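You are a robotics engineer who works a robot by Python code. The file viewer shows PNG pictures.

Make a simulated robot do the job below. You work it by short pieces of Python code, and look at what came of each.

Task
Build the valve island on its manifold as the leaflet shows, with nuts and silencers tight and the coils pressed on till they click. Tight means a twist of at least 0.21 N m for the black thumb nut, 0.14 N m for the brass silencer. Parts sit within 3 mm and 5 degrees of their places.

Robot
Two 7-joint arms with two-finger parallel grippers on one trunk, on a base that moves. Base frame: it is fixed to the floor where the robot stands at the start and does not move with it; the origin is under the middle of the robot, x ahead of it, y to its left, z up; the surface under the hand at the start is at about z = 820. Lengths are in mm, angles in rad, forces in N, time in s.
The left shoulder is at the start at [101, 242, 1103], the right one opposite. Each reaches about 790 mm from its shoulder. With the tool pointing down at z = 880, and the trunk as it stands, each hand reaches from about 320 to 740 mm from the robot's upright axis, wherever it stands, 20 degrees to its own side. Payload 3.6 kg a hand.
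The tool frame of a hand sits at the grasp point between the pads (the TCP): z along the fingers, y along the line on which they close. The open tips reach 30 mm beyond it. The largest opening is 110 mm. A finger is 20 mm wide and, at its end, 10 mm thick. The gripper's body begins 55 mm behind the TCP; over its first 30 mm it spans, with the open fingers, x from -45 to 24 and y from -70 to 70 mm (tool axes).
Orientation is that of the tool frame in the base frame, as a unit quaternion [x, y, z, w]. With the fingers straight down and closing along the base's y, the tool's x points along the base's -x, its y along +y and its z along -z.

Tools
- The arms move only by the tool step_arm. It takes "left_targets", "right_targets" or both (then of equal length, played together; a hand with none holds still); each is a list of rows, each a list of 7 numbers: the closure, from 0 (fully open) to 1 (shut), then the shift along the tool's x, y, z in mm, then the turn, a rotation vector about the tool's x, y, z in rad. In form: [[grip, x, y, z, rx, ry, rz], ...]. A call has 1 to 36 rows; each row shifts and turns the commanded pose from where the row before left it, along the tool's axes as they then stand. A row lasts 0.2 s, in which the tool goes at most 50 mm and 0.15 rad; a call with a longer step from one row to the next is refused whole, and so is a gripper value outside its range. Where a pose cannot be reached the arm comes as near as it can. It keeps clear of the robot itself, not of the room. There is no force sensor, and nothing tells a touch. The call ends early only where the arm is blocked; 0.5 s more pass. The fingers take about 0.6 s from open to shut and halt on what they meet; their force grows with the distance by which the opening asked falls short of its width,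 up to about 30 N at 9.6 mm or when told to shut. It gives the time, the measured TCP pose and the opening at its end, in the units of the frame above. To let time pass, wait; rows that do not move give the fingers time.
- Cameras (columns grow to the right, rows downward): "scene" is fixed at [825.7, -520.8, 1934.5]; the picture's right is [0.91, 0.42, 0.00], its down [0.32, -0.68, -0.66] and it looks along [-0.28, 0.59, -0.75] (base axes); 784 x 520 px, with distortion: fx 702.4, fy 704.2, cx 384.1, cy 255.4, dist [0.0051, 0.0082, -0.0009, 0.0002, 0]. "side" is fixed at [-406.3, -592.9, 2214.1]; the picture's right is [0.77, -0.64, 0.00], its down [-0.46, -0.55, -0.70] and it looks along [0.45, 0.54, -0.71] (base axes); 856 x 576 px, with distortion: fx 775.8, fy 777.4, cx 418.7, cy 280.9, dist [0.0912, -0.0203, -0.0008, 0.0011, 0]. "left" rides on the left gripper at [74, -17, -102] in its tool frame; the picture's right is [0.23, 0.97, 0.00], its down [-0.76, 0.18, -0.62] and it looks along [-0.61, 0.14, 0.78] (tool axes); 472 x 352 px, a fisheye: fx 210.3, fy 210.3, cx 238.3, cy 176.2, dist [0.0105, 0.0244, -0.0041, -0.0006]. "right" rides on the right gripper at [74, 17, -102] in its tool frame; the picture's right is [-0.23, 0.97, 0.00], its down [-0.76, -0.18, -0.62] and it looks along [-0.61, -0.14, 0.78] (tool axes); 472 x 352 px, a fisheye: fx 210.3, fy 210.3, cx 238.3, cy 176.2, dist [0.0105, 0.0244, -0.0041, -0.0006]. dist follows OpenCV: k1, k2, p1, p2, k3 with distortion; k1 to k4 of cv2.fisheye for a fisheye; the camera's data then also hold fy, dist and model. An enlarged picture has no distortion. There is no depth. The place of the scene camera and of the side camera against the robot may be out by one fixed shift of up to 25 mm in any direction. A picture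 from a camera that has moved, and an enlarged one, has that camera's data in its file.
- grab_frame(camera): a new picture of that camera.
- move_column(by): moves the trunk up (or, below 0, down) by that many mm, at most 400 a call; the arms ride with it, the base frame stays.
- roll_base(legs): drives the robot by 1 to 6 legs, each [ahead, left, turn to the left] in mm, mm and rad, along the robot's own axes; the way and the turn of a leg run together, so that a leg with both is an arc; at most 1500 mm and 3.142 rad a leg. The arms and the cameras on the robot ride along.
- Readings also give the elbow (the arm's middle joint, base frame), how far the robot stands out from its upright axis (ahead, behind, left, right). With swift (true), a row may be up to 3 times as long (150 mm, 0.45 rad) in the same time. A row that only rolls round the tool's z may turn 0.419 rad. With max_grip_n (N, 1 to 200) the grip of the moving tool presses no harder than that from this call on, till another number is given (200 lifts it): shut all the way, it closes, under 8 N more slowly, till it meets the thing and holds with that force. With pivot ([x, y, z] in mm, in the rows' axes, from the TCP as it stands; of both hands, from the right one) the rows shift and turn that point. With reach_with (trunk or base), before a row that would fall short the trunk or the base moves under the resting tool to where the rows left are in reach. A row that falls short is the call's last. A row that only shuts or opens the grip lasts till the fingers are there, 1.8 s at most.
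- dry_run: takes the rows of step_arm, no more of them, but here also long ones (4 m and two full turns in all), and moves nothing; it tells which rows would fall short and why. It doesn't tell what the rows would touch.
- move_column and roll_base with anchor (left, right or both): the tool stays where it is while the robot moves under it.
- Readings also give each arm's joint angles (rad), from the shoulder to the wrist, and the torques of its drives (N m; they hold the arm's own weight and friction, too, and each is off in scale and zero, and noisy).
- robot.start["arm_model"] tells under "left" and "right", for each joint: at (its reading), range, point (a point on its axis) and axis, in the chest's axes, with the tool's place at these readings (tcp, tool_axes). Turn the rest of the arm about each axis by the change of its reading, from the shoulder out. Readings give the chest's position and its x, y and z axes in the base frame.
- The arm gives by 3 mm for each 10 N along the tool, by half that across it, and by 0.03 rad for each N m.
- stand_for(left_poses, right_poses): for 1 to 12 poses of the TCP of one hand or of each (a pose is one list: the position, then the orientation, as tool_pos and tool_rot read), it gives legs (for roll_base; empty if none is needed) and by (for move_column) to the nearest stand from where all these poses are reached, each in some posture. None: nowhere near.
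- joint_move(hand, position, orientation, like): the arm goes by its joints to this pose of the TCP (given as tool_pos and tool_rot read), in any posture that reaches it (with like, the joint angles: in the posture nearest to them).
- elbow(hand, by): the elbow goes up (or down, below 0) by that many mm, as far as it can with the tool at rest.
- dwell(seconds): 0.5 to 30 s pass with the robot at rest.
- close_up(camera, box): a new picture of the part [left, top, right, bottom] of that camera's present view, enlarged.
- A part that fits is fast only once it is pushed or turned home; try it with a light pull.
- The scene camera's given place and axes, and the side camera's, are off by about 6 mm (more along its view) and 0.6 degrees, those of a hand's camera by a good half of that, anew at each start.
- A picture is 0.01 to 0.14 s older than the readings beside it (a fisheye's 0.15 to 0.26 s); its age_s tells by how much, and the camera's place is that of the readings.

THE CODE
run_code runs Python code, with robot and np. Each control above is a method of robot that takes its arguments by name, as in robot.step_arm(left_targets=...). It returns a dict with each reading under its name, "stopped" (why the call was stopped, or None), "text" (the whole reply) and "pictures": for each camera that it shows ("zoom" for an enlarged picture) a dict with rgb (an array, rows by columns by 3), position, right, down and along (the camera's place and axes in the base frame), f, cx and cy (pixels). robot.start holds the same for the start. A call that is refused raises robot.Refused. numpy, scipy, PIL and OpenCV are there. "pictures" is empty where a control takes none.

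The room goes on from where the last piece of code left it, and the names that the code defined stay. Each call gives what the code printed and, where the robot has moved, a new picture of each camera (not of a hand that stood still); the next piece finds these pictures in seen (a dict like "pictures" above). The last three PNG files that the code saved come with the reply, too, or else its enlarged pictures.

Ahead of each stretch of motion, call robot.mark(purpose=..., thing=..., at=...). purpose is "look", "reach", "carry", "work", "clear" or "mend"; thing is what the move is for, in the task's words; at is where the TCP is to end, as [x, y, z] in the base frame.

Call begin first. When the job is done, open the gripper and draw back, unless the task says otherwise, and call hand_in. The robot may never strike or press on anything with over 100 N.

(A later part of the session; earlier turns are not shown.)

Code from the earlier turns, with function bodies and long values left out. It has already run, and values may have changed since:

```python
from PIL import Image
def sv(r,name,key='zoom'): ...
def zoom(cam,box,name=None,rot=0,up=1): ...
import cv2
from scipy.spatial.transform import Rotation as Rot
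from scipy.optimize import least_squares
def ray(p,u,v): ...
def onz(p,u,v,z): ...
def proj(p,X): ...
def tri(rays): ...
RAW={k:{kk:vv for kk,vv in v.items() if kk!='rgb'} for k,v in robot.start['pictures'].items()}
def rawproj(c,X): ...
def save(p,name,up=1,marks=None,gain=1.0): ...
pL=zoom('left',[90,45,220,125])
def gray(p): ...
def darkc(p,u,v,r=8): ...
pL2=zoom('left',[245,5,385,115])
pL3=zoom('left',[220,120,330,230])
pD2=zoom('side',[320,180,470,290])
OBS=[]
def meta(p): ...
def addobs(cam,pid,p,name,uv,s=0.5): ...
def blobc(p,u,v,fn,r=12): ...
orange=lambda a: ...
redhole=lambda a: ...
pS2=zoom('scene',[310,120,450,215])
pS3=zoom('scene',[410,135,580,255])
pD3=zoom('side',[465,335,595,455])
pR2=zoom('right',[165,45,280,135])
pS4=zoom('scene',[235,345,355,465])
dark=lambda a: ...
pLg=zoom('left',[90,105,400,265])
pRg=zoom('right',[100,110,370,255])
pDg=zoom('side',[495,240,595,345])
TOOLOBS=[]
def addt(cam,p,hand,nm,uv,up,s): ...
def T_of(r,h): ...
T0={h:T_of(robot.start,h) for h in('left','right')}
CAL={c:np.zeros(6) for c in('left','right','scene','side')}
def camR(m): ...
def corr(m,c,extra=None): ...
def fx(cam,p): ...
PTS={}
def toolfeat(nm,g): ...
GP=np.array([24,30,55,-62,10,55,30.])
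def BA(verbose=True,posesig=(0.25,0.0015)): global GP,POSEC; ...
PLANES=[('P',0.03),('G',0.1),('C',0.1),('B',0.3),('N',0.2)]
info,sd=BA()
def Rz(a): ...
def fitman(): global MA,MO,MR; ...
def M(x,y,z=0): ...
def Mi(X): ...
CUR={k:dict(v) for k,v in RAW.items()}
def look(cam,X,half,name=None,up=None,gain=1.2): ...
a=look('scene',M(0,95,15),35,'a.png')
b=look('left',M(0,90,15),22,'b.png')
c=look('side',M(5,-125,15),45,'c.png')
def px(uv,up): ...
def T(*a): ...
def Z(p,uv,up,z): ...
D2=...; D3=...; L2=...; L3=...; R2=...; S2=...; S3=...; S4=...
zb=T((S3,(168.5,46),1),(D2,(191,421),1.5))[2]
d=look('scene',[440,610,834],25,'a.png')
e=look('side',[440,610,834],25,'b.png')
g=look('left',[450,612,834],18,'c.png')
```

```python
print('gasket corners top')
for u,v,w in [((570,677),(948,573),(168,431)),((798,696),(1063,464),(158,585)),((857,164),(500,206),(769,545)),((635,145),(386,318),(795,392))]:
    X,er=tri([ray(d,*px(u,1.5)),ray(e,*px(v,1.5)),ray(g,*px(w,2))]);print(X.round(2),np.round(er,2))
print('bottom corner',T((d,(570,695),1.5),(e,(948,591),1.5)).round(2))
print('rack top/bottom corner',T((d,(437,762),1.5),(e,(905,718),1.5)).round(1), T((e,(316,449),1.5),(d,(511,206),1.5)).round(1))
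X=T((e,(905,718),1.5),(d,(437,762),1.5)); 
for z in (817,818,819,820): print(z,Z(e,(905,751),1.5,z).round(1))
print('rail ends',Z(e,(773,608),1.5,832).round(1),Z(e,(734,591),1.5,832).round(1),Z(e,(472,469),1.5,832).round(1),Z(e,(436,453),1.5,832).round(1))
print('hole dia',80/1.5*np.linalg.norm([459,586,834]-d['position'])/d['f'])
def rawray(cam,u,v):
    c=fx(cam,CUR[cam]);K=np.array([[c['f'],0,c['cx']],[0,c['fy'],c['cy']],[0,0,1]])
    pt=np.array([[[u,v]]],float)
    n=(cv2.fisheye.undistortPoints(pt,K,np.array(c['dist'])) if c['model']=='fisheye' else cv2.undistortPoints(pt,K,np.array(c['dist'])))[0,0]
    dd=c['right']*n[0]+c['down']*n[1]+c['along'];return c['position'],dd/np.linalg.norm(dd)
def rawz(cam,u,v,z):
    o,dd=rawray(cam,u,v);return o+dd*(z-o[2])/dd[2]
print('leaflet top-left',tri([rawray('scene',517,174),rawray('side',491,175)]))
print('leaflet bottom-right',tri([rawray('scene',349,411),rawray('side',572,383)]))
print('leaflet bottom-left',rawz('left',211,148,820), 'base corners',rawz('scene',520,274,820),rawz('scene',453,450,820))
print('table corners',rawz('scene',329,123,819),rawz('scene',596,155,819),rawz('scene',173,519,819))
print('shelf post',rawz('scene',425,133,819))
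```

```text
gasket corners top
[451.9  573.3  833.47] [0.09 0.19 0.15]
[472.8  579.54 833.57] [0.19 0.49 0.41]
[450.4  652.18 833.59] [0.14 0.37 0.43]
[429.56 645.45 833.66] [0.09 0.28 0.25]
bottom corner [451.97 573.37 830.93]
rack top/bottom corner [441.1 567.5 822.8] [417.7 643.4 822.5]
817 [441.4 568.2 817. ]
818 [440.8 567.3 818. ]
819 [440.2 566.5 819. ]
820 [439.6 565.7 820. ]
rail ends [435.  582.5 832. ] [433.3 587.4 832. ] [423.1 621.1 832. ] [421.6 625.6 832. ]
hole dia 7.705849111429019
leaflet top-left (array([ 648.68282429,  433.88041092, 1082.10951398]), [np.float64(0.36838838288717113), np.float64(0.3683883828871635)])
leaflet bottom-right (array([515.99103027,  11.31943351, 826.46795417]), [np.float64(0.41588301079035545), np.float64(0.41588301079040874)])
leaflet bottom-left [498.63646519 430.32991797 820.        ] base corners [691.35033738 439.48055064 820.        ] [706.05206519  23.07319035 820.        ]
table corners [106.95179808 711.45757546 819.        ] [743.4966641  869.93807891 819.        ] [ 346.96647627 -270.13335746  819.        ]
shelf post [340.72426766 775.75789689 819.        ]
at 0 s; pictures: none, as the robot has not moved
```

```python
R0=np.diag([-1.,1.,-1.])
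def RT(yawdeg): return Rz(np.radians(yawdeg))@R0
def pose(p,yaw): return list(map(float,p))+list(map(float,Rot.from_matrix(RT(yaw)).as_quat()))
my=np.degrees(MA)
sets={
 'gask':[pose([451,612,860],-73),pose([627,667,860],-73),pose(M(0,76,30),my),pose(M(0,-76,30),my)],
 'gask107':[pose([451,612,860],107),pose([627,667,860],107),pose(M(0,76,30),my),pose(M(0,-76,30),my)],
 'all':[pose([451,612,860],-73),pose([627,667,860],-73),pose(M(0,76,30),my),pose(M(0,-76,30),my),pose([512,770,850],15),pose([714,644,855],15),pose([181,647,865],27),pose([228,467,865],20),pose([658,512,865],11)],
}
for k,v in sets.items():
    try: r=robot.stand_for(left_poses=v);print(k,r['text'])
    except Exception as ex: print(k,ex)
r=robot.stand_for(left_poses=sets['all'],right_poses=[pose([473,-58,865],78),pose([360,-49,850],0),pose(M(0,38,50),my),pose(M(-12,-112,80),my)]);print(r['text'])
```

```text
gask legs: [[75.0, 300.0, 0.0], [0.0, 0.0, -0.262]]
by: 100.0
gask107 legs: [[75.0, 300.0, 0.0], [0.0, 0.0, -0.262]]
by: 100.0
all legs: [[75.0, 300.0, 0.0], [0.0, 0.0, -0.524]]
by: 200.0
legs: [[75.0, 300.0, 0.0], [0.0, 0.0, -0.524]]
by: 200.0
at 0 s; pictures: scene, side
```

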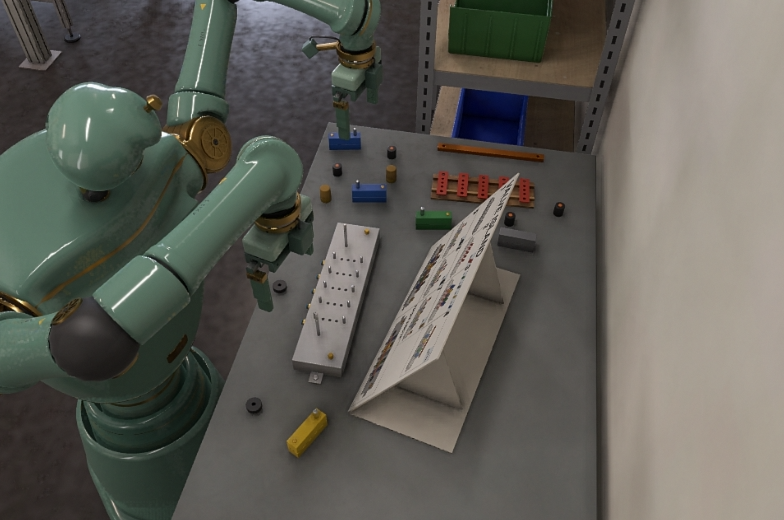

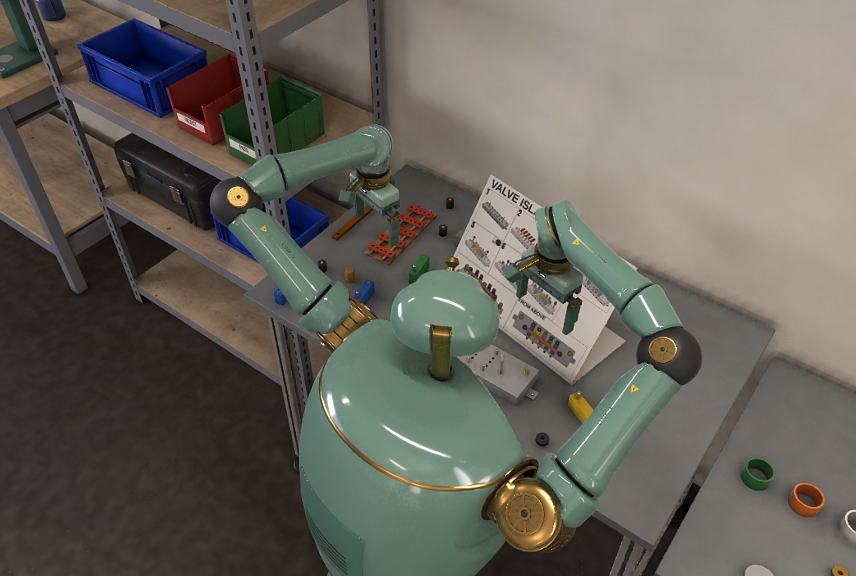

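```python
p1=zoom('scene',[0,230,330,520]);save(p1,'a.png',1.5,gain=1.6)
p2=zoom('side',[130,200,560,576]);save(p2,'b.png',1.5,gain=1.5)
p3=zoom('right',[130,0,260,40]);save(p3,'c.png',2,gain=1.6)
AM=robot.start['arm_model']
def fk(h,q):
    m=AM[h];pts=[np.array(p,float) for p in m['point']];ax=[np.array(a,float)/np.linalg.norm(a) for a in m['axis']]
    R=np.eye(3);t=np.zeros(3);P=[];A=[]
    for i in range(7):
        P.append(R@pts[i]+t);A.append(R@ax[i])
        Ri=Rot.from_rotvec(ax[i]*(q[i]-m['at'][i])).as_matrix()
        t=R@(pts[i]-Ri@pts[i])+t;R=R@Ri
    return R@np.array(m['tcp'])+t,R@np.array(m['tool_axes']).T,np.array(P),np.array(A)
CP=np.array(robot.start['chest position']);CA=np.array(robot.start['chest axes']).T
for h in('left','right'):
    p,R,P,A=fk(h,AM[h]['at']);print(CA@p+CP,(CA@R).round(3));print((P@CA.T+CP).round(0));print((A@CA.T).round(2))
```

```text
[ 324.70164  452.5126  1114.57032] [[-1.     0.     0.004]
 [ 0.     1.     0.003]
 [-0.004  0.003 -1.   ]]
[[ 102.  173. 1102.]
 [ 102.  242. 1102.]
 [  74.  313. 1156.]
 [  37.  485. 1289.]
 [ 132.  489. 1306.]
 [ 324.  452. 1305.]
 [ 324.  452. 1250.]]
[[-0.   -1.    0.  ]
 [ 0.89  0.    0.46]
 [ 0.3  -0.77 -0.57]
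 [ 0.11  0.62 -0.77]
 [-0.98  0.19  0.01]
 [-0.62 -0.61  0.5 ]
 [-0.   -0.    1.  ]]
[ 409.48294   37.82086 1137.20026] [[-1.     0.001 -0.001]
 [ 0.001  1.     0.001]
 [ 0.001  0.001 -1.   ]]
[[ 102. -174. 1102.]
 [ 102. -242. 1102.]
 [ 176. -251. 1158.]
 [ 354. -244. 1288.]
 [ 388. -156. 1312.]
 [ 410.   38. 1327.]
 [ 410.   38. 1272.]]
[[-0.   -1.    0.  ]
 [ 0.59  0.   -0.81]
 [ 0.8  -0.1   0.59]
 [-0.59  0.01  0.81]
 [ 0.11  0.99  0.08]
 [-0.61  0.61 -0.5 ]
 [-0.    0.   -1.  ]]
at 0 s; pictures: a.png, b.png, c.png
```

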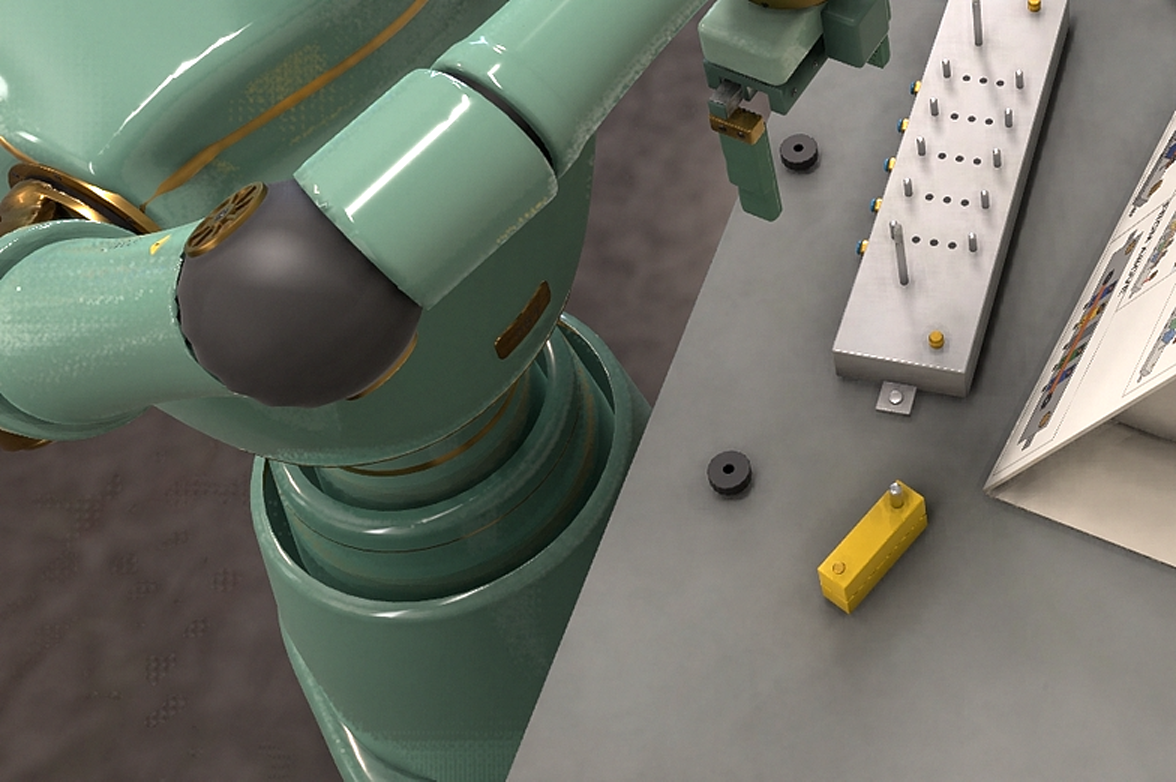

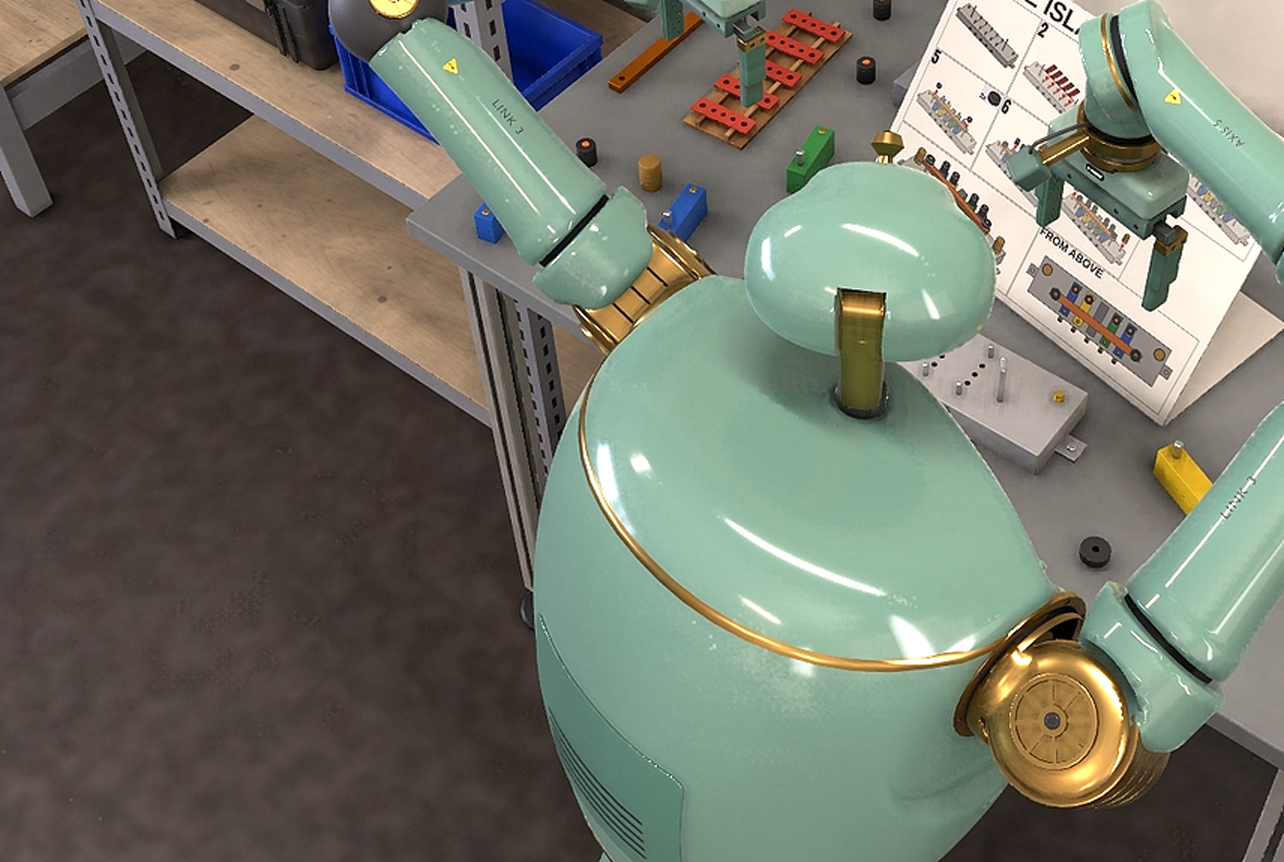

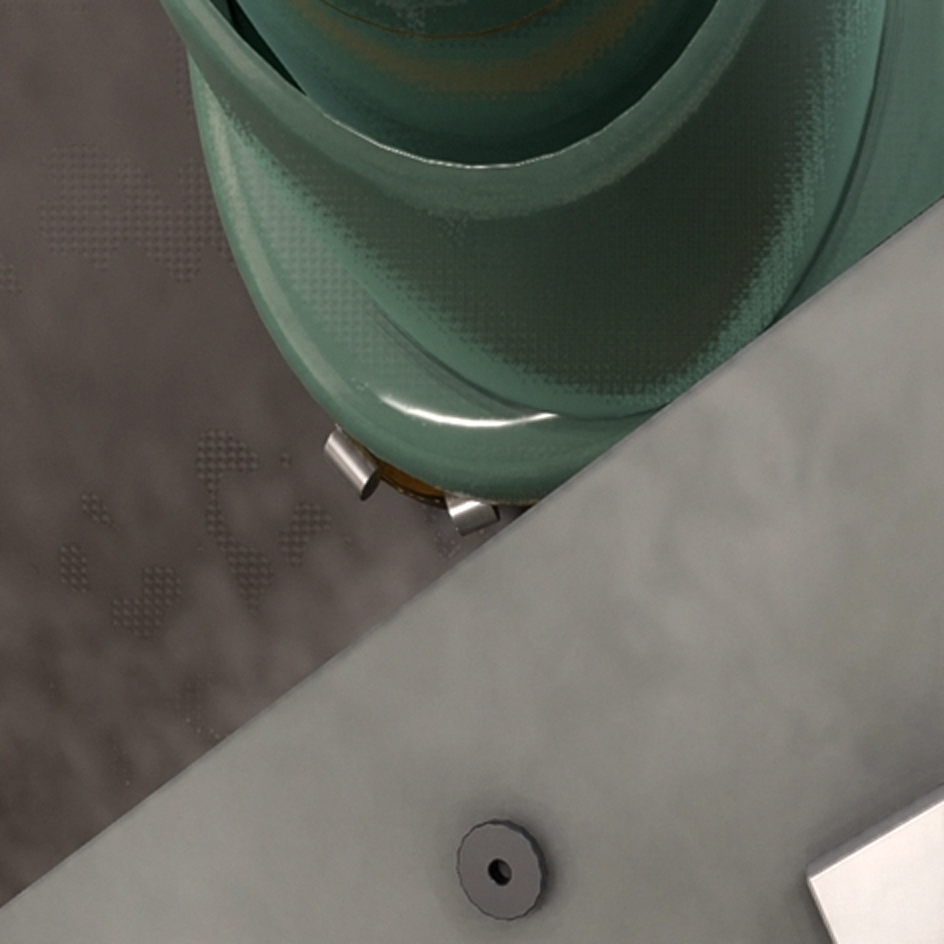

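```python
def draw(p,name,lines,up=1.5,gain=1.3):
    im=np.clip(np.asarray(p['rgb']).astype(np.float32)*gain,0,255).astype(np.uint8)
    im=np.ascontiguousarray(cv2.resize(im,None,fx=up,fy=up,interpolation=cv2.INTER_CUBIC))
    for L in lines:
        col=(0,255,0)
        if isinstance(L,tuple): L,col=L
        uv=(proj(p,np.asarray(L,float))+.5)*up-.5
        cv2.polylines(im,[np.round(uv*16).astype(np.int32)],False,col,1,cv2.LINE_AA,4)
    Image.fromarray(im).save(name)
def circ(c,r,R=np.eye(3),n=48):
    t=np.linspace(0,2*np.pi,n+1);return np.asarray(c,float)+np.stack([r*np.cos(t),r*np.sin(t),0*t],1)@R.T
P1=fx('scene',p1)
draw(P1,'a.png',[circ([-3,3,z],r) for z,r in[(480,140),(560,110),(640,85)]]+[([[-3,3,300],[-3,3,1000]],(255,0,0))]+[([[-23,3,z],[17,3,z]],(255,255,0)) for z in range(300,1001,100)],gain=1.6)
p2=zoom('scene',[380,0,680,199]);save(p2,'b.png',1.5,gain=1.5)
p3=zoom('side',[130,0,480,300]);save(p3,'c.png',1.5,gain=1.3)
```

```text
at 0 s; pictures: a.png, b.png, c.png
```

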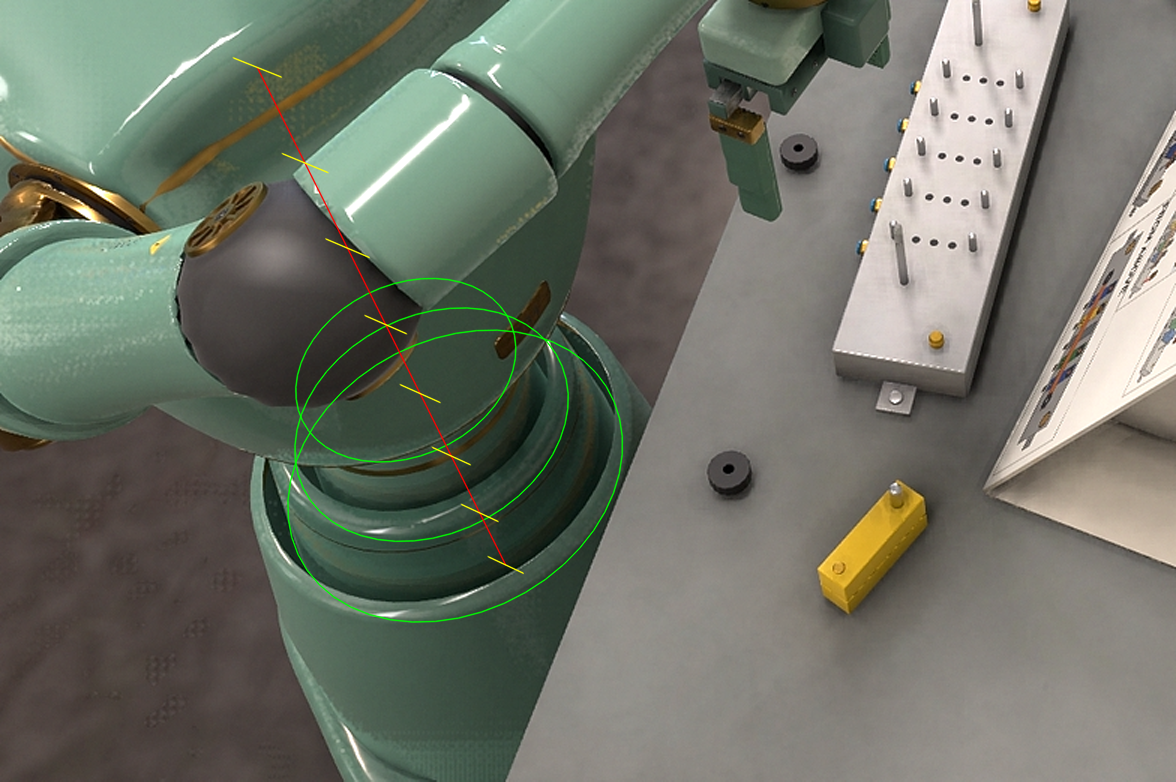

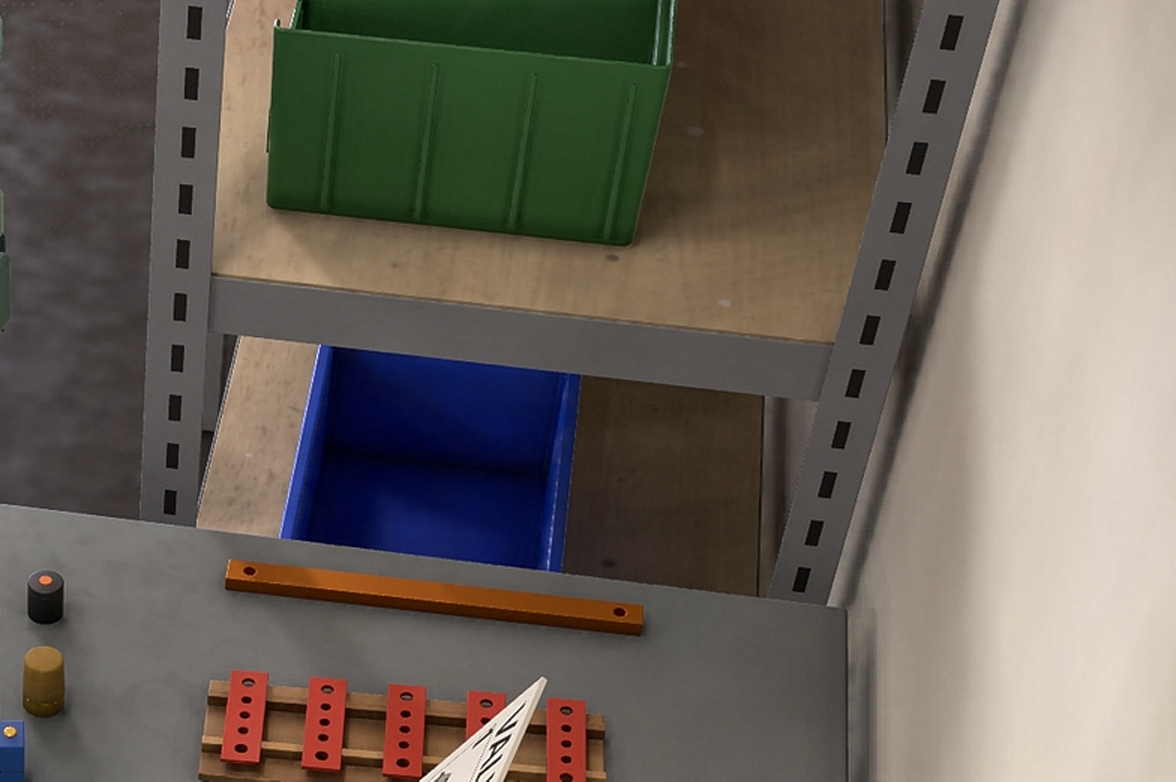

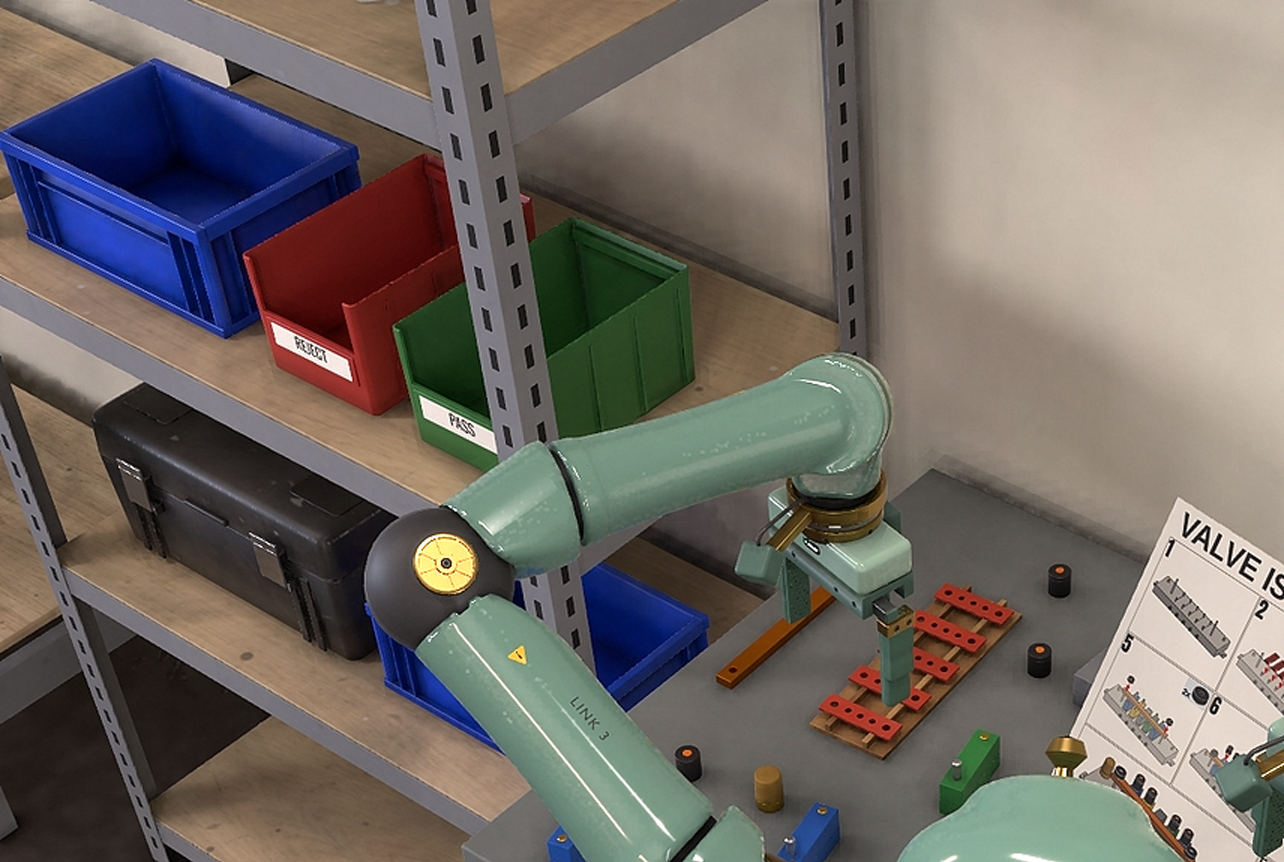

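```python
P2=fx('scene',p2);P3=fx('side',p3)
def vline(p,a,b):
    o,d1=ray(p,*px(a,1.5));_,d2=ray(p,*px(b,1.5));n=np.cross(d1,d2);return n,n@o
n1,c1=vline(P2,(161,0),(140,518));n2,c2=vline(P3,(444,0),(515,430))
for z in(900,1200):
    xy=np.linalg.solve(np.array([n1[:2],n2[:2]]),[c1-n1[2]*z,c2-n2[2]*z]);print(xy,Mi(np.r_[xy,z]))
vs=Mi(np.r_[xy,z])[1]
def onv(p,uv,up,v):
    o,dd=ray(p,*px(uv,up));o2=Mi(o);d2=dd@MR;X=o2+d2*(v-o2[1])/d2[1];X[2]+=MO[2];return X
print('board top',onv(P2,(212,275),1.5,vs),onv(P2,(835,343),1.5,vs),'bottom',onv(P2,(210,333),1.5,vs))
for n,X in {'tableL':[107,711.5,819],'tableLfar':[743.5,870,819],'tableR':[347,-270,819],'leafTL':[648.7,433.9,1082],'leafBL':[498.6,430.3,820],'leafBR':[516,11,826],'baseL':[691,439.5,820],'robot':[-3,3,0]}.items(): print(n,Mi(X).round(0))
```

```text
[284.18647423 855.37369969] [ 50.07923152 631.63734825  50.3048012 ]
[285.44298228 852.8625617 ] [ 50.70451069 628.89989461 350.3048012 ]
board top [ 89.11453638 628.89989461 941.44698458] [465.57906214 628.89989461 942.18611037] bottom [ 90.02440987 628.89989461 899.05888768]
tableL [-156.  534.  -31.]
tableLfar [500. 537. -31.]
tableR [-156. -477.  -31.]
leafTL [304. 136. 232.]
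leafBL [158. 168. -30.]
leafBR [  75. -244.  -24.]
baseL [347. 131. -30.]
robot [-431. -128. -850.]
at 0 s; pictures: none, as the robot has not moved
```

```python
ST=robot.start
CMD={h:list(T_of(ST,h)) for h in('left','right')}
def rows_between(p0,R0_,poses):
    rows=[];p,R=np.array(p0,float),R0_
    for g,p1,R1 in poses:
        rows.append([float(g)]+list(map(float,R.T@(np.array(p1)-p)))+list(map(float,Rot.from_matrix(R.T@R1).as_rotvec())))
        p,R=np.array(p1,float),R1
    return rows
def dry(h,poses):
    r=robot.dry_run(**{h+'_targets':rows_between(*CMD[h],poses)});return r['text']
print(dry('left',[(0,[451,612,960],RT(-73)),(0,[451,612,860],RT(-73))]))
print(dry('left',[(0,[451,612,960],RT(107)),(0,[451,612,860],RT(107))]))
print(dry('left',[(0,[627,667,960],RT(-73)),(0,[627,667,860],RT(-73))]))
print(dry('left',[(0,[714,644,960],RT(0)),(0,[714,644,860],RT(0))]))
print(dry('left',[(0,M(0,76,130),RT(13)),(0,M(0,76,30),RT(13)),(0,M(0,-76,30),RT(13))]))
```

```text
every row is in reach
every row is in reach
left hand would fall short: row 1, 2 (row 1: joint 5 at its end (1 is at the shoulder); short by 84.0 mm and 0.262 rad; no clear posture reaches the last pose from here; it does with the base 71.0 mm ahead and 71.0 to the left and the trunk moved by -150.0; with reach_with the robot looks for a place from which the rows are in reach)
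left hand would fall short: row 1, 2 (row 1: joint 5 at its end (1 is at the shoulder); short by 146.0 mm and 0.0 rad; no clear posture reaches the last pose from here; it does with the base 141.0 mm ahead and 141.0 to the left; with reach_with the robot looks for a place from which the rows are in reach)
every row is in reach
at 0 s; pictures: scene, side
```

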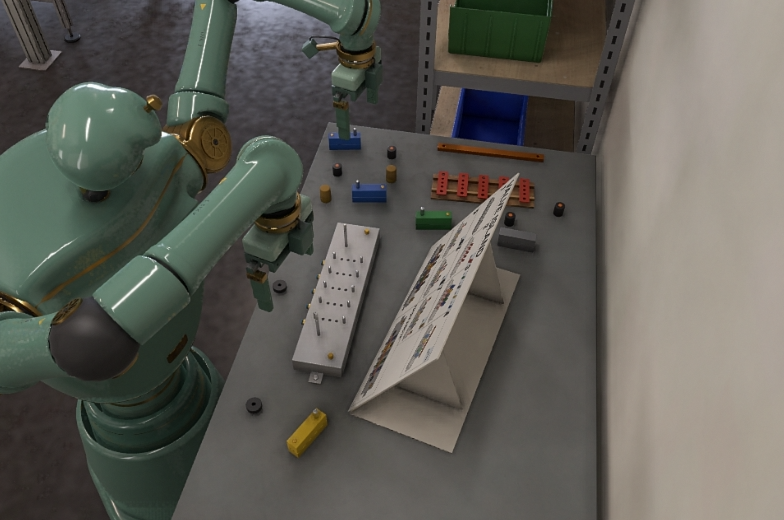

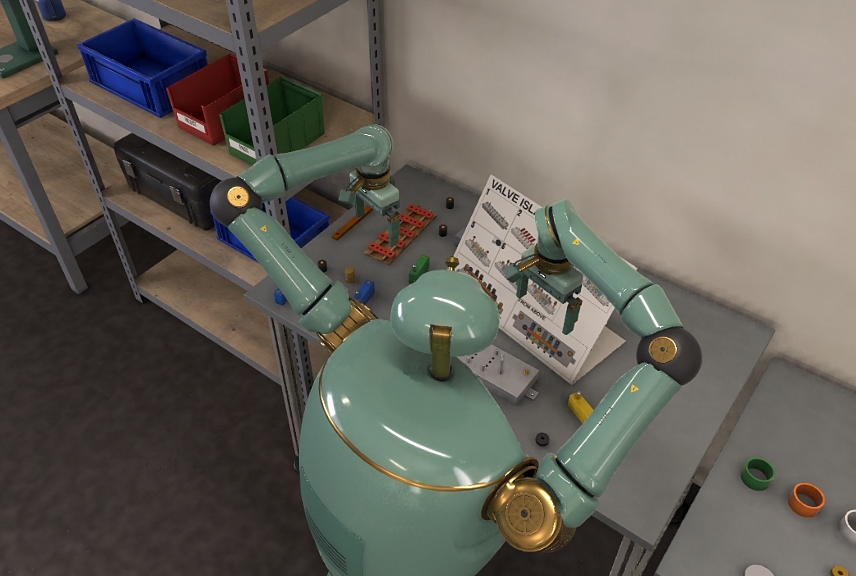

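```python
def rod(a,t):
    K=np.array([[0,-a[2],a[1]],[a[2],0,-a[0]],[-a[1],a[0],0]]);return np.eye(3)+np.sin(t)*K+(1-np.cos(t))*K@K
AMn={h:dict(pts=np.array(AM[h]['point'],float),ax=np.array([np.array(a)/np.linalg.norm(a) for a in AM[h]['axis']]),at=np.array(AM[h]['at']),tcp=np.array(AM[h]['tcp']),R=Rot.from_matrix(np.array(AM[h]['tool_axes']).T).as_matrix(),rng=np.array(AM[h]['range'])) for h in AM}
def fk(h,q):
    m=AMn[h];R=np.eye(3);t=np.zeros(3);P=np.zeros((7,3));A=np.zeros((7,3))
    for i in range(7):
        P[i]=R@m['pts'][i]+t;A[i]=R@m['ax'][i];Ri=rod(m['ax'][i],q[i]-m['at'][i]);t=R@(m['pts'][i]-Ri@m['pts'][i])+t;R=R@Ri
    return R@m['tcp']+t,R@m['R'],P,A
def ik(h,p,R,q0,cp,ca,it=60,center=0.0):
    m=AMn[h];pc=ca.T@(np.asarray(p,float)-cp);Rc=ca.T@R;q=np.array(q0,float);lo,hi=m['rng'].T
    for k in range(it):
        x,Rx,P,A=fk(h,q);e=np.r_[(pc-x)/300,Rot.from_matrix(Rc@Rx.T).as_rotvec()]
        J=np.r_[np.cross(A,x-P).T/300,A.T];Ji=J.T@np.linalg.inv(J@J.T+1e-4*np.eye(6))
        dq=Ji@e
        if center and k<it-8: dq+=(np.eye(7)-Ji@J)@np.clip(center*(1/(q-lo+.05)**2-1/(hi-q+.05)**2),-.15,.15)
        dq*=min(1,0.4/max(1e-9,np.abs(dq).max()));q=np.clip(q+dq,lo,hi)
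        if not center and np.abs(e).max()<1e-4: break
    x,Rx,P,A=fk(h,q);err=np.linalg.norm(np.r_[pc-x,300*Rot.from_matrix(Rc@Rx.T).as_rotvec()])
    return q,err,P@ca.T+cp
def chest(u,v,th,dz,tilt=13.2):
    b=M(u,v);yaw=MA+np.radians(th);t=np.radians(tilt)
    Rb=Rz(yaw);cp=np.array([b[0],b[1],754+dz])+Rb@np.array([362*np.sin(t),0,362*np.cos(t)])
    return cp,Rb@Rot.from_rotvec([0,t,0]).as_matrix()
TL={'g0':([451,612,860],-73),'g4':([627,667,860],-73),'g4up':([627,667,960],-73),'st0':(M(0,76,30),my),'st4':(M(0,-76,30),my),'st4up':(M(0,-76,130),my),'bar':([512,770,850],15),'c3':([714,644,856],15),'c3up':([714,644,940],15),'grey':([658,512,865],11),'b1':([181,647,865],27),'c0':([212,555,856],14),'s0':([228,467,865],14),'nip1':(M(22,-156,45),my)}
TR={'yel':([473,-58,865],78),'N1':([360,-49,850],14),'N0':([265,201,850],14),'st1':(M(0,38,50),my),'stud1':(M(-12,-112,80),my),'stud0':(M(-12,112,80),my)}
qL0=np.array([0.3,0.9,-0.5,1.6,1.8,-1.9,0.]);qR0=np.array([0.3,0.9,0.5,1.6,-1.8,1.9,0.])
def evalstand(u,v,th,dz,tilt=13.2,show=True):
    cp,ca=chest(u,v,th,dz,tilt);out=[]
    for h,TT,q0 in(('left',TL,qL0),('right',TR,qR0)):
        for n,(p,y) in TT.items():
            q,err,P=ik(h,p,RT(y),q0,cp,ca,center=0.1)
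            lo,hi=AMn[h]['rng'].T
            if show: print(h[0],n.ljust(6),'err%5.1f'%err,q.round(2),'marg %.2f'%np.minimum(q-lo,hi-q)[:6].min(),'elb',(Mi(P[3])+[0,0,850]).round(0),'tcp-chest',(Rz(-MA-np.radians(th))@(np.array(p)-cp)).round(0)[:2])
evalstand(-350,150,-30,150)
```

```text
l g0     err  0.0 [ 0.33  1.5  -0.79  2.05  1.47 -1.19 -0.02] marg 0.46 elb [  35.  564. 1212.] tcp-chest [251. 430.]
l g4     err  0.0 [ 0.74  1.04 -0.61  1.23  1.65 -1.67 -0.5 ] marg 1.20 elb [  80.  481. 1114.] tcp-chest [405. 532.]
l g4up   err  0.0 [ 0.93  1.22 -0.73  1.42  1.89 -1.85 -0.32] marg 0.97 elb [  86.  508. 1171.] tcp-chest [405. 532.]
l st0    err  0.0 [ 1.13  0.62 -1.55  2.19  1.54 -1.93  2.71] marg 0.32 elb [ 121.  339. 1084.] tcp-chest [257. 111.]
l st4    err  0.0 [ 1.26  0.17 -1.56  1.66  1.63 -1.87  2.62] marg 0.57 elb [ 103.  194. 1093.] tcp-chest [333. -21.]
l st4up  err  0.0 [ 1.64  0.17 -1.67  1.81  1.95 -1.79  2.73] marg 0.58 elb [ 138.  177. 1201.] tcp-chest [333. -21.]
l bar    err  0.0 [ 0.21  1.52 -0.64  1.48  1.86 -1.06  0.75] marg 1.00 elb [  34.  566. 1218.] tcp-chest [266. 599.]
l c3     err  0.0 [ 1.13  0.61 -0.32  0.5   1.15 -1.71  0.68] marg 0.47 elb [ 136.  345. 1111.] tcp-chest [495. 535.]
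l c3up   err  0.0 [ 1.18  0.82 -0.66  0.84  1.62 -1.94  0.99] marg 0.80 elb [ 138.  398. 1141.] tcp-chest [495. 535.]
l grey   err  0.0 [ 1.03  0.8  -0.91  1.24  1.61 -1.75  1.31] marg 1.11 elb [ 118.  399. 1102.] tcp-chest [478. 392.]
l b1     err 14.2 [-1.15  0.24  0.59  2.49  1.08 -1.42  1.01] marg 0.00 elb [-346.  531. 1173.] tcp-chest [-18. 388.]
l c0     err 45.9 [-1.04  0.8   0.08  2.51  0.74 -1.51  1.63] marg 0.00 elb [-200.  602. 1160.] tcp-chest [ 38. 309.]
l s0     err 64.0 [-0.2   1.02 -0.79  2.51  0.88 -1.95  2.35] marg 0.00 elb [ -64.  557. 1079.] tcp-chest [ 78. 229.]
l nip1   err  0.0 [ 1.29 -0.07 -1.44  1.26  1.64 -1.89  2.43] marg 0.33 elb [  68.  129. 1104.] tcp-chest [392. -79.]
r yel    err  0.0 [ 1.42  0.63 -1.63  1.47 -2.3   1.5   1.96] marg 0.57 elb [-246. -373. 1150.] tcp-chest [ 460. -207.]
r N1     err  2.2 [ 0.88  0.82 -1.12  1.92 -2.79  1.83  3.  ] marg 0.07 elb [-359. -368. 1075.] tcp-chest [ 349. -230.]
r N0     err219.4 [ 0.79  0.35 -1.42  2.17 -2.86  2.2   3.  ] marg 0.00 elb [-281. -262.  998.] tcp-chest [188. -16.]
r st1    err156.8 [ 1.03  0.01 -1.36  1.74 -2.86  2.25  3.  ] marg 0.00 elb [-172. -201. 1039.] tcp-chest [276.  78.]
r stud1  err 68.8 [ 1.11  0.38 -1.22  1.92 -2.86  2.27  3.  ] marg 0.00 elb [-222. -306. 1068.] tcp-chest [341. -58.]
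r stud0  err193.1 [ 1.05 -0.18 -1.4   1.71 -2.86  2.35  3.  ] marg 0.00 elb [-148. -149. 1049.] tcp-chest [229. 136.]
at 0 s; pictures: none, as the robot has not moved
```

```python
def sf(L=None,R=None):
    kw={}
    if L: kw['left_poses']=L
    if R: kw['right_poses']=R
    r=robot.stand_for(**kw);s=r['text'].replace('\n',' ')
    legs=r.get('legs')
    if legs:
        x=y=th=0
        for a,l,t in legs: x+=a*np.cos(th)-l*np.sin(th);y+=a*np.sin(th)+l*np.cos(th);th+=t
        s+='  -> uv %s th %.0f'%(Mi([x-3,y+3,0])[:2].round(0),np.degrees(th-MA))
    return s
for n in('g4','bar','c3','grey'): print(n,sf([pose(*TL[n])]))
for u in(450,500,550,600,700,900): print(u,sf([pose(M(u,0,300),my)]),'|',sf([pose(M(u,324,10),my)]))
```

```text
g4 legs: [[150.0, 150.0, 0.0], [0.0, 0.0, -0.262]] by: 100.0  -> uv [-250.  -18.] th -29
bar legs: [[0.0, 300.0, 0.0]] by: 0.0  -> uv [-360.  163.] th -14
c3 legs: [[75.0, 375.0, 0.0], [0.0, 0.0, -0.524]] by: 100.0  -> uv [-269.  218.] th -44
grey legs: [[75.0, 75.0, 0.0], [0.0, 0.0, -0.262]] by: 0.0  -> uv [-340.  -73.] th -29
450 legs: [[150.0, 75.0, 0.0], [0.0, 0.0, -1.047]] by: 100.0  -> uv [-268.  -91.] th -74 | legs: [[75.0, 375.0, 0.0], [0.0, 0.0, -1.047]] by: 100.0  -> uv [-269.  218.] th -74
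500 legs: [[150.0, 75.0, 0.0], [0.0, 0.0, -1.047]] by: 100.0  -> uv [-268.  -91.] th -74 | legs: [[75.0, 375.0, 0.0], [0.0, 0.0, -1.047]] by: 100.0  -> uv [-269.  218.] th -74
550 legs: None by: None | legs: None by: None
600 legs: None by: None | legs: None by: None
700 legs: None by: None | legs: None by: None
900 legs: None by: None | legs: None by: None
at 0 s; pictures: scene, side
```

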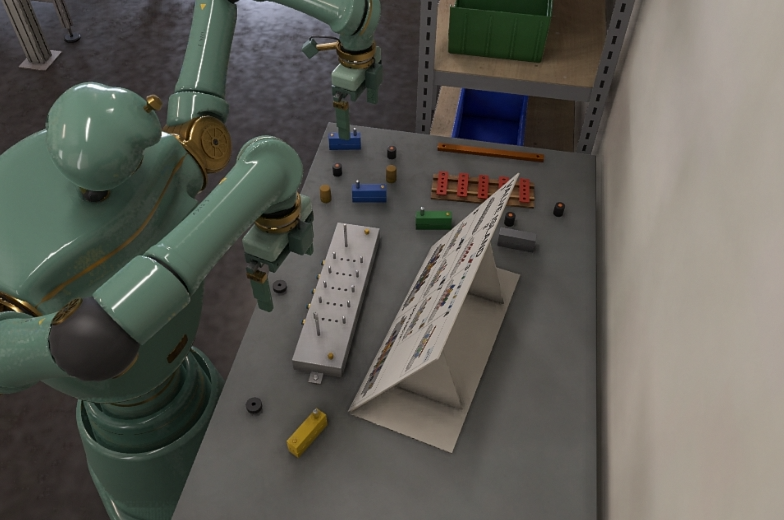

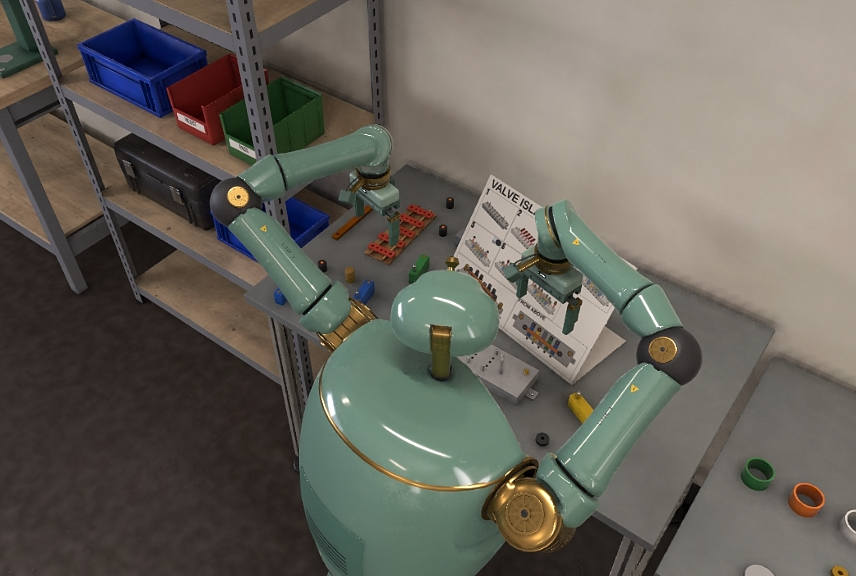

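```python
def ikf(h,p,R,q0,cp,ca,center=0.1):
    m=AMn[h];old=m['rng'].copy();m['rng'][6]=[-50,50]
    try: q,err,P=ik(h,p,R,q0,cp,ca,center=center,it=50)
    finally: m['rng'][:]=old
    q[6]=(q[6]+np.pi)%(2*np.pi)-np.pi
    return q,err,P
def evalstand(u,v,th,dz,tilt=13.2):
    cp,ca=chest(u,v,th,dz,tilt)
    print('shoulders',(Mi(cp+ca@[19,242,0])+[0,0,850]).round(0),(Mi(cp+ca@[19,-242,0])+[0,0,850]).round(0))
    for h,TT,q0 in(('left',TL,qL0),('right',TR,qR0)):
        for n,(p,y) in TT.items():
            q,err,P=ikf(h,p,RT(y),q0,cp,ca)
            lo,hi=AMn[h]['rng'].T
            print(h[0],n.ljust(6),'err%5.1f'%err,q.round(2),'marg %.2f'%np.minimum(q-lo,hi-q)[:6].min(),'elb',(Mi(P[3])+[0,0,850]).round(0),'tcp-chest',(Rz(-MA-np.radians(th))@(np.array(p)-cp)).round(0)[:2])
evalstand(-285,142,-43.7,200,0)
evalstand(-285,142,-30,200,0)
```

```text
shoulders [-104.  304. 1316.] [-438.  -46. 1316.]
l g0     err  0.0 [ 0.11  1.56 -1.16  2.    1.13 -0.77  0.2 ] marg 0.52 elb [ 122.  518. 1288.] tcp-chest [170. 458.]
l g4     err  0.0 [ 0.04  1.2  -0.46  1.25  1.66 -1.28 -0.55] marg 1.20 elb [ 116.  488. 1192.] tcp-chest [295. 594.]
l g4up   err  0.0 [ 0.25  1.54 -0.77  1.51  1.92 -1.23 -0.46] marg 0.95 elb [ 131.  509. 1294.] tcp-chest [295. 594.]
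l st0    err  0.0 [ 0.62  0.71 -1.41  2.1   1.29 -1.81  2.68] marg 0.42 elb [ 132.  330. 1112.] tcp-chest [252. 149.]
l st4    err  0.0 [ 0.84  0.3  -1.44  1.58  1.43 -1.79  2.59] marg 0.70 elb [ 106.  190. 1114.] tcp-chest [357.  39.]
l st4up  err  0.0 [ 1.14  0.35 -1.55  1.8   1.74 -1.86  2.8 ] marg 0.72 elb [ 151.  170. 1192.] tcp-chest [357.  39.]
l bar    err  0.0 [-0.52  0.66  0.67  1.44  1.35 -1.71  0.71] marg 0.64 elb [ -31.  519. 1101.] tcp-chest [144. 625.]
l c3     err  0.0 [ 0.54  0.81 -0.24  0.64  1.31 -1.55  0.72] marg 0.61 elb [ 148.  368. 1141.] tcp-chest [382. 617.]
l c3up   err  0.0 [ 0.49  1.06 -0.45  1.    1.66 -1.7   1.  ] marg 0.97 elb [ 152.  427. 1186.] tcp-chest [382. 617.]
l grey   err  0.0 [ 0.47  0.96 -0.74  1.28  1.53 -1.51  1.29] marg 1.24 elb [ 143.  406. 1154.] tcp-chest [399. 475.]
l b1     err 28.9 [-1.15 -0.32  0.67  2.29  0.96 -1.41  0.62] marg 0.00 elb [-352.  430. 1173.] tcp-chest [-81. 353.]
l c0     err  0.0 [-0.19  1.29 -1.47  2.39  0.25 -1.3   2.72] marg 0.12 elb [  83.  527. 1203.] tcp-chest [ -8. 289.]
l s0     err  0.0 [-0.05  1.05 -1.39  2.43  0.61 -1.67  2.73] marg 0.08 elb [  70.  491. 1135.] tcp-chest [ 49. 221.]
l nip1   err  0.0 [ 0.9   0.07 -1.31  1.19  1.44 -1.8   2.39] marg 0.47 elb [  72.  126. 1127.] tcp-chest [428.  -3.]
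r yel    err  0.0 [ 1.16  0.11 -1.78  0.71 -2.03  1.3   1.56] marg 0.51 elb [-235. -247. 1187.] tcp-chest [ 524. -111.]
r N1     err  0.0 [ 1.08  0.5  -1.74  1.41 -2.34  1.32  3.05] marg 0.52 elb [-343. -309. 1175.] tcp-chest [ 422. -160.]
r N0     err  0.0 [ 0.93  0.16 -1.91  1.79 -2.78  1.61 -2.56] marg 0.08 elb [-276. -232. 1123.] tcp-chest [214.   9.]
r st1    err  0.0 [ 1.26 -0.25 -2.04  1.38 -2.2   1.36 -2.53] marg 0.15 elb [-166. -164. 1214.] tcp-chest [278. 122.]
r stud1  err  0.0 [ 1.3   0.14 -1.88  1.53 -2.25  1.45 -2.85] marg 0.55 elb [-234. -266. 1225.] tcp-chest [373.   5.]
r stud0  err 18.0 [ 1.35 -0.4  -2.07  1.41 -2.11  1.36 -2.36] marg 0.00 elb [-144. -126. 1241.] tcp-chest [218. 167.]
shoulders [-148.  342. 1316.] [-390.  -77. 1316.]
l g0     err  0.0 [ 0.24  1.26 -0.95  1.87  1.35 -1.24 -0.  ] marg 0.64 elb [  36.  570. 1205.] tcp-chest [274. 405.]
l g4     err  0.0 [ 0.54  0.83 -0.6   1.    1.46 -1.57 -0.61] marg 0.97 elb [  80.  463. 1139.] tcp-chest [427. 507.]
l g4up   err  0.0 [ 0.67  1.06 -0.77  1.29  1.73 -1.74 -0.37] marg 1.13 elb [  90.  508. 1197.] tcp-chest [427. 507.]
l st0    err  0.0 [ 0.74  0.5  -1.49  1.93  1.36 -1.84  2.52] marg 0.59 elb [  84.  351. 1106.] tcp-chest [280.  85.]
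l st4    err  0.0 [ 0.82  0.03 -1.41  1.34  1.39 -1.83  2.37] marg 0.43 elb [  44.  208. 1107.] tcp-chest [356. -46.]
l st4up  err  0.0 [ 1.14  0.08 -1.55  1.57  1.75 -1.89  2.61] marg 0.48 elb [  98.  196. 1187.] tcp-chest [356. -46.]
l bar    err  0.0 [ 0.06  1.24 -0.59  1.33  1.65 -1.18  0.81] marg 1.18 elb [  25.  576. 1201.] tcp-chest [288. 574.]
l c3     err 29.5 [ 1.06  0.45 -0.28  0.03  0.84 -1.34  0.43] marg 0.00 elb [ 144.  322. 1203.] tcp-chest [517. 509.]
l c3up   err  0.0 [ 0.96  0.58 -0.43  0.52  1.23 -1.76  0.77] marg 0.48 elb [ 136.  365. 1185.] tcp-chest [517. 509.]
l grey   err  0.0 [ 0.76  0.58 -0.82  0.94  1.4  -1.63  1.14] marg 0.90 elb [ 105.  371. 1133.] tcp-chest [500. 367.]
l b1     err  0.0 [-0.13  1.53 -1.5   2.34  0.18 -0.95  2.63] marg 0.17 elb [   5.  612. 1274.] tcp-chest [  5. 363.]
l c0     err  0.0 [-0.05  1.26 -1.35  2.39  0.56 -1.35  2.34] marg 0.13 elb [  -3.  591. 1193.] tcp-chest [ 60. 283.]
l s0     err  0.0 [ 0.1   0.96 -1.35  2.39  0.82 -1.75  2.47] marg 0.13 elb [  -5.  536. 1116.] tcp-chest [100. 203.]
l nip1   err  0.0 [ 0.83 -0.3  -1.12  0.81  1.18 -1.81  2.07] marg 0.10 elb [ -13.  128. 1131.] tcp-chest [ 415. -105.]
r yel    err  0.0 [ 1.16  0.54 -1.76  1.17 -2.12  1.26  1.87] marg 0.74 elb [-234. -322. 1198.] tcp-chest [ 483. -232.]
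r N1     err  0.0 [ 0.92  0.82 -1.59  1.66 -2.47  1.34 -3.09] marg 0.39 elb [-332. -351. 1174.] tcp-chest [ 372. -255.]
r N0     err  1.2 [ 0.89  0.33 -1.89  1.93 -2.86  1.63 -2.37] marg 0.00 elb [-226. -258. 1119.] tcp-chest [210. -42.]
r st1    err  0.0 [ 1.21  0.01 -1.94  1.58 -2.37  1.46 -2.38] marg 0.41 elb [-126. -199. 1197.] tcp-chest [299.  52.]
r stud1  err  0.0 [ 1.23  0.44 -1.8   1.76 -2.4   1.53 -2.69] marg 0.46 elb [-204. -308. 1212.] tcp-chest [363. -83.]
r stud0  err  0.0 [ 1.35 -0.22 -2.03  1.57 -2.2   1.38 -2.16] marg 0.18 elb [ -92. -140. 1239.] tcp-chest [251. 111.]
at 0 s; pictures: none, as the robot has not moved
```

```python
def show(r):
    print('t',r['time'],'stopped',r['stopped'])
    for h in('left','right'):
        p,R=T_of(r,h);e=Rot.from_matrix(R@R0.T).as_euler('ZYX',degrees=True)
        print(h,'pos',p.round(1),'uv',Mi(p)[:2].round(1),'ypr',e.round(2),'w',r[h+'_grip_width'],'q',np.round(r[h+'_joint angles'],2),'elb',(Mi(r[h+'_elbow'])+[0,0,MO[2]]).round(0))
    print('base',r['robot x, y, heading'],'chest',r['chest position'],np.round(r['chest axes'][0],3))
robot.mark(purpose='reach',thing='first gasket',at=[451,612,860])
ST=robot.move_column(by=200,anchor='both');print(ST['text']);show(ST)
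```

```text
time: 3.5
left_tool_pos: [324.8, 453.4, 1113.8]
left_tool_rot: [0.0, 1.0, 0.001, 0.001]
left_grip_width: 110.2
left_joint angles: [0.312, 1.759, -0.374, 2.093, 2.162, -1.646, 0.948]
left_joint torques: [6.32, 13.09, 7.7, -0.34, 0.04, 0.01, -0.02]
left_elbow: [56.3, 550.3, 1355.2]
right_tool_pos: [410.8, 38.8, 1136.2]
right_tool_rot: [0.0, 1.0, 0.0, -0.001]
right_grip_width: 110.0
right_joint angles: [1.899, 0.084, -1.806, 1.588, -1.787, 1.627, -2.182]
right_joint torques: [14.91, 2.36, 7.38, -1.95, 0.01, 0.09, -0.04]
right_elbow: [343.8, -240.9, 1380.1]
trunk travel left (down, up): [-421.0, 343.0]
robot x, y, heading: [-3.0, 2.9, 0.0]
stands out: [469.0, 271.0, 619.0, 305.0]
chest position: [23.5, -0.0, 1304.0]
chest axes: [[0.998, 0.0, -0.0631], [0.0, 1.0, -0.0002], [0.0631, 0.0002, 0.998]]
t 3.5 stopped None
left pos [ 324.8  453.4 1113.8] uv [ -5.8 231.5] ypr [-0.   -0.11  0.11] w 110.2 q [ 0.31  1.76 -0.37  2.09  2.16 -1.65  0.95] elb [-244.  389. 1355.]
right pos [ 410.8   38.8 1136.2] uv [ -20.5 -191.7] ypr [0.   0.11 0.  ] w 110.0 q [ 1.9   0.08 -1.81  1.59 -1.79  1.63 -2.18] elb [-152. -448. 1380.]
base [-3.0, 2.9, 0.0] chest [23.5, -0.0, 1304.0] [ 0.998  0.    -0.063]
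at 3 s; pictures: scene, side
```

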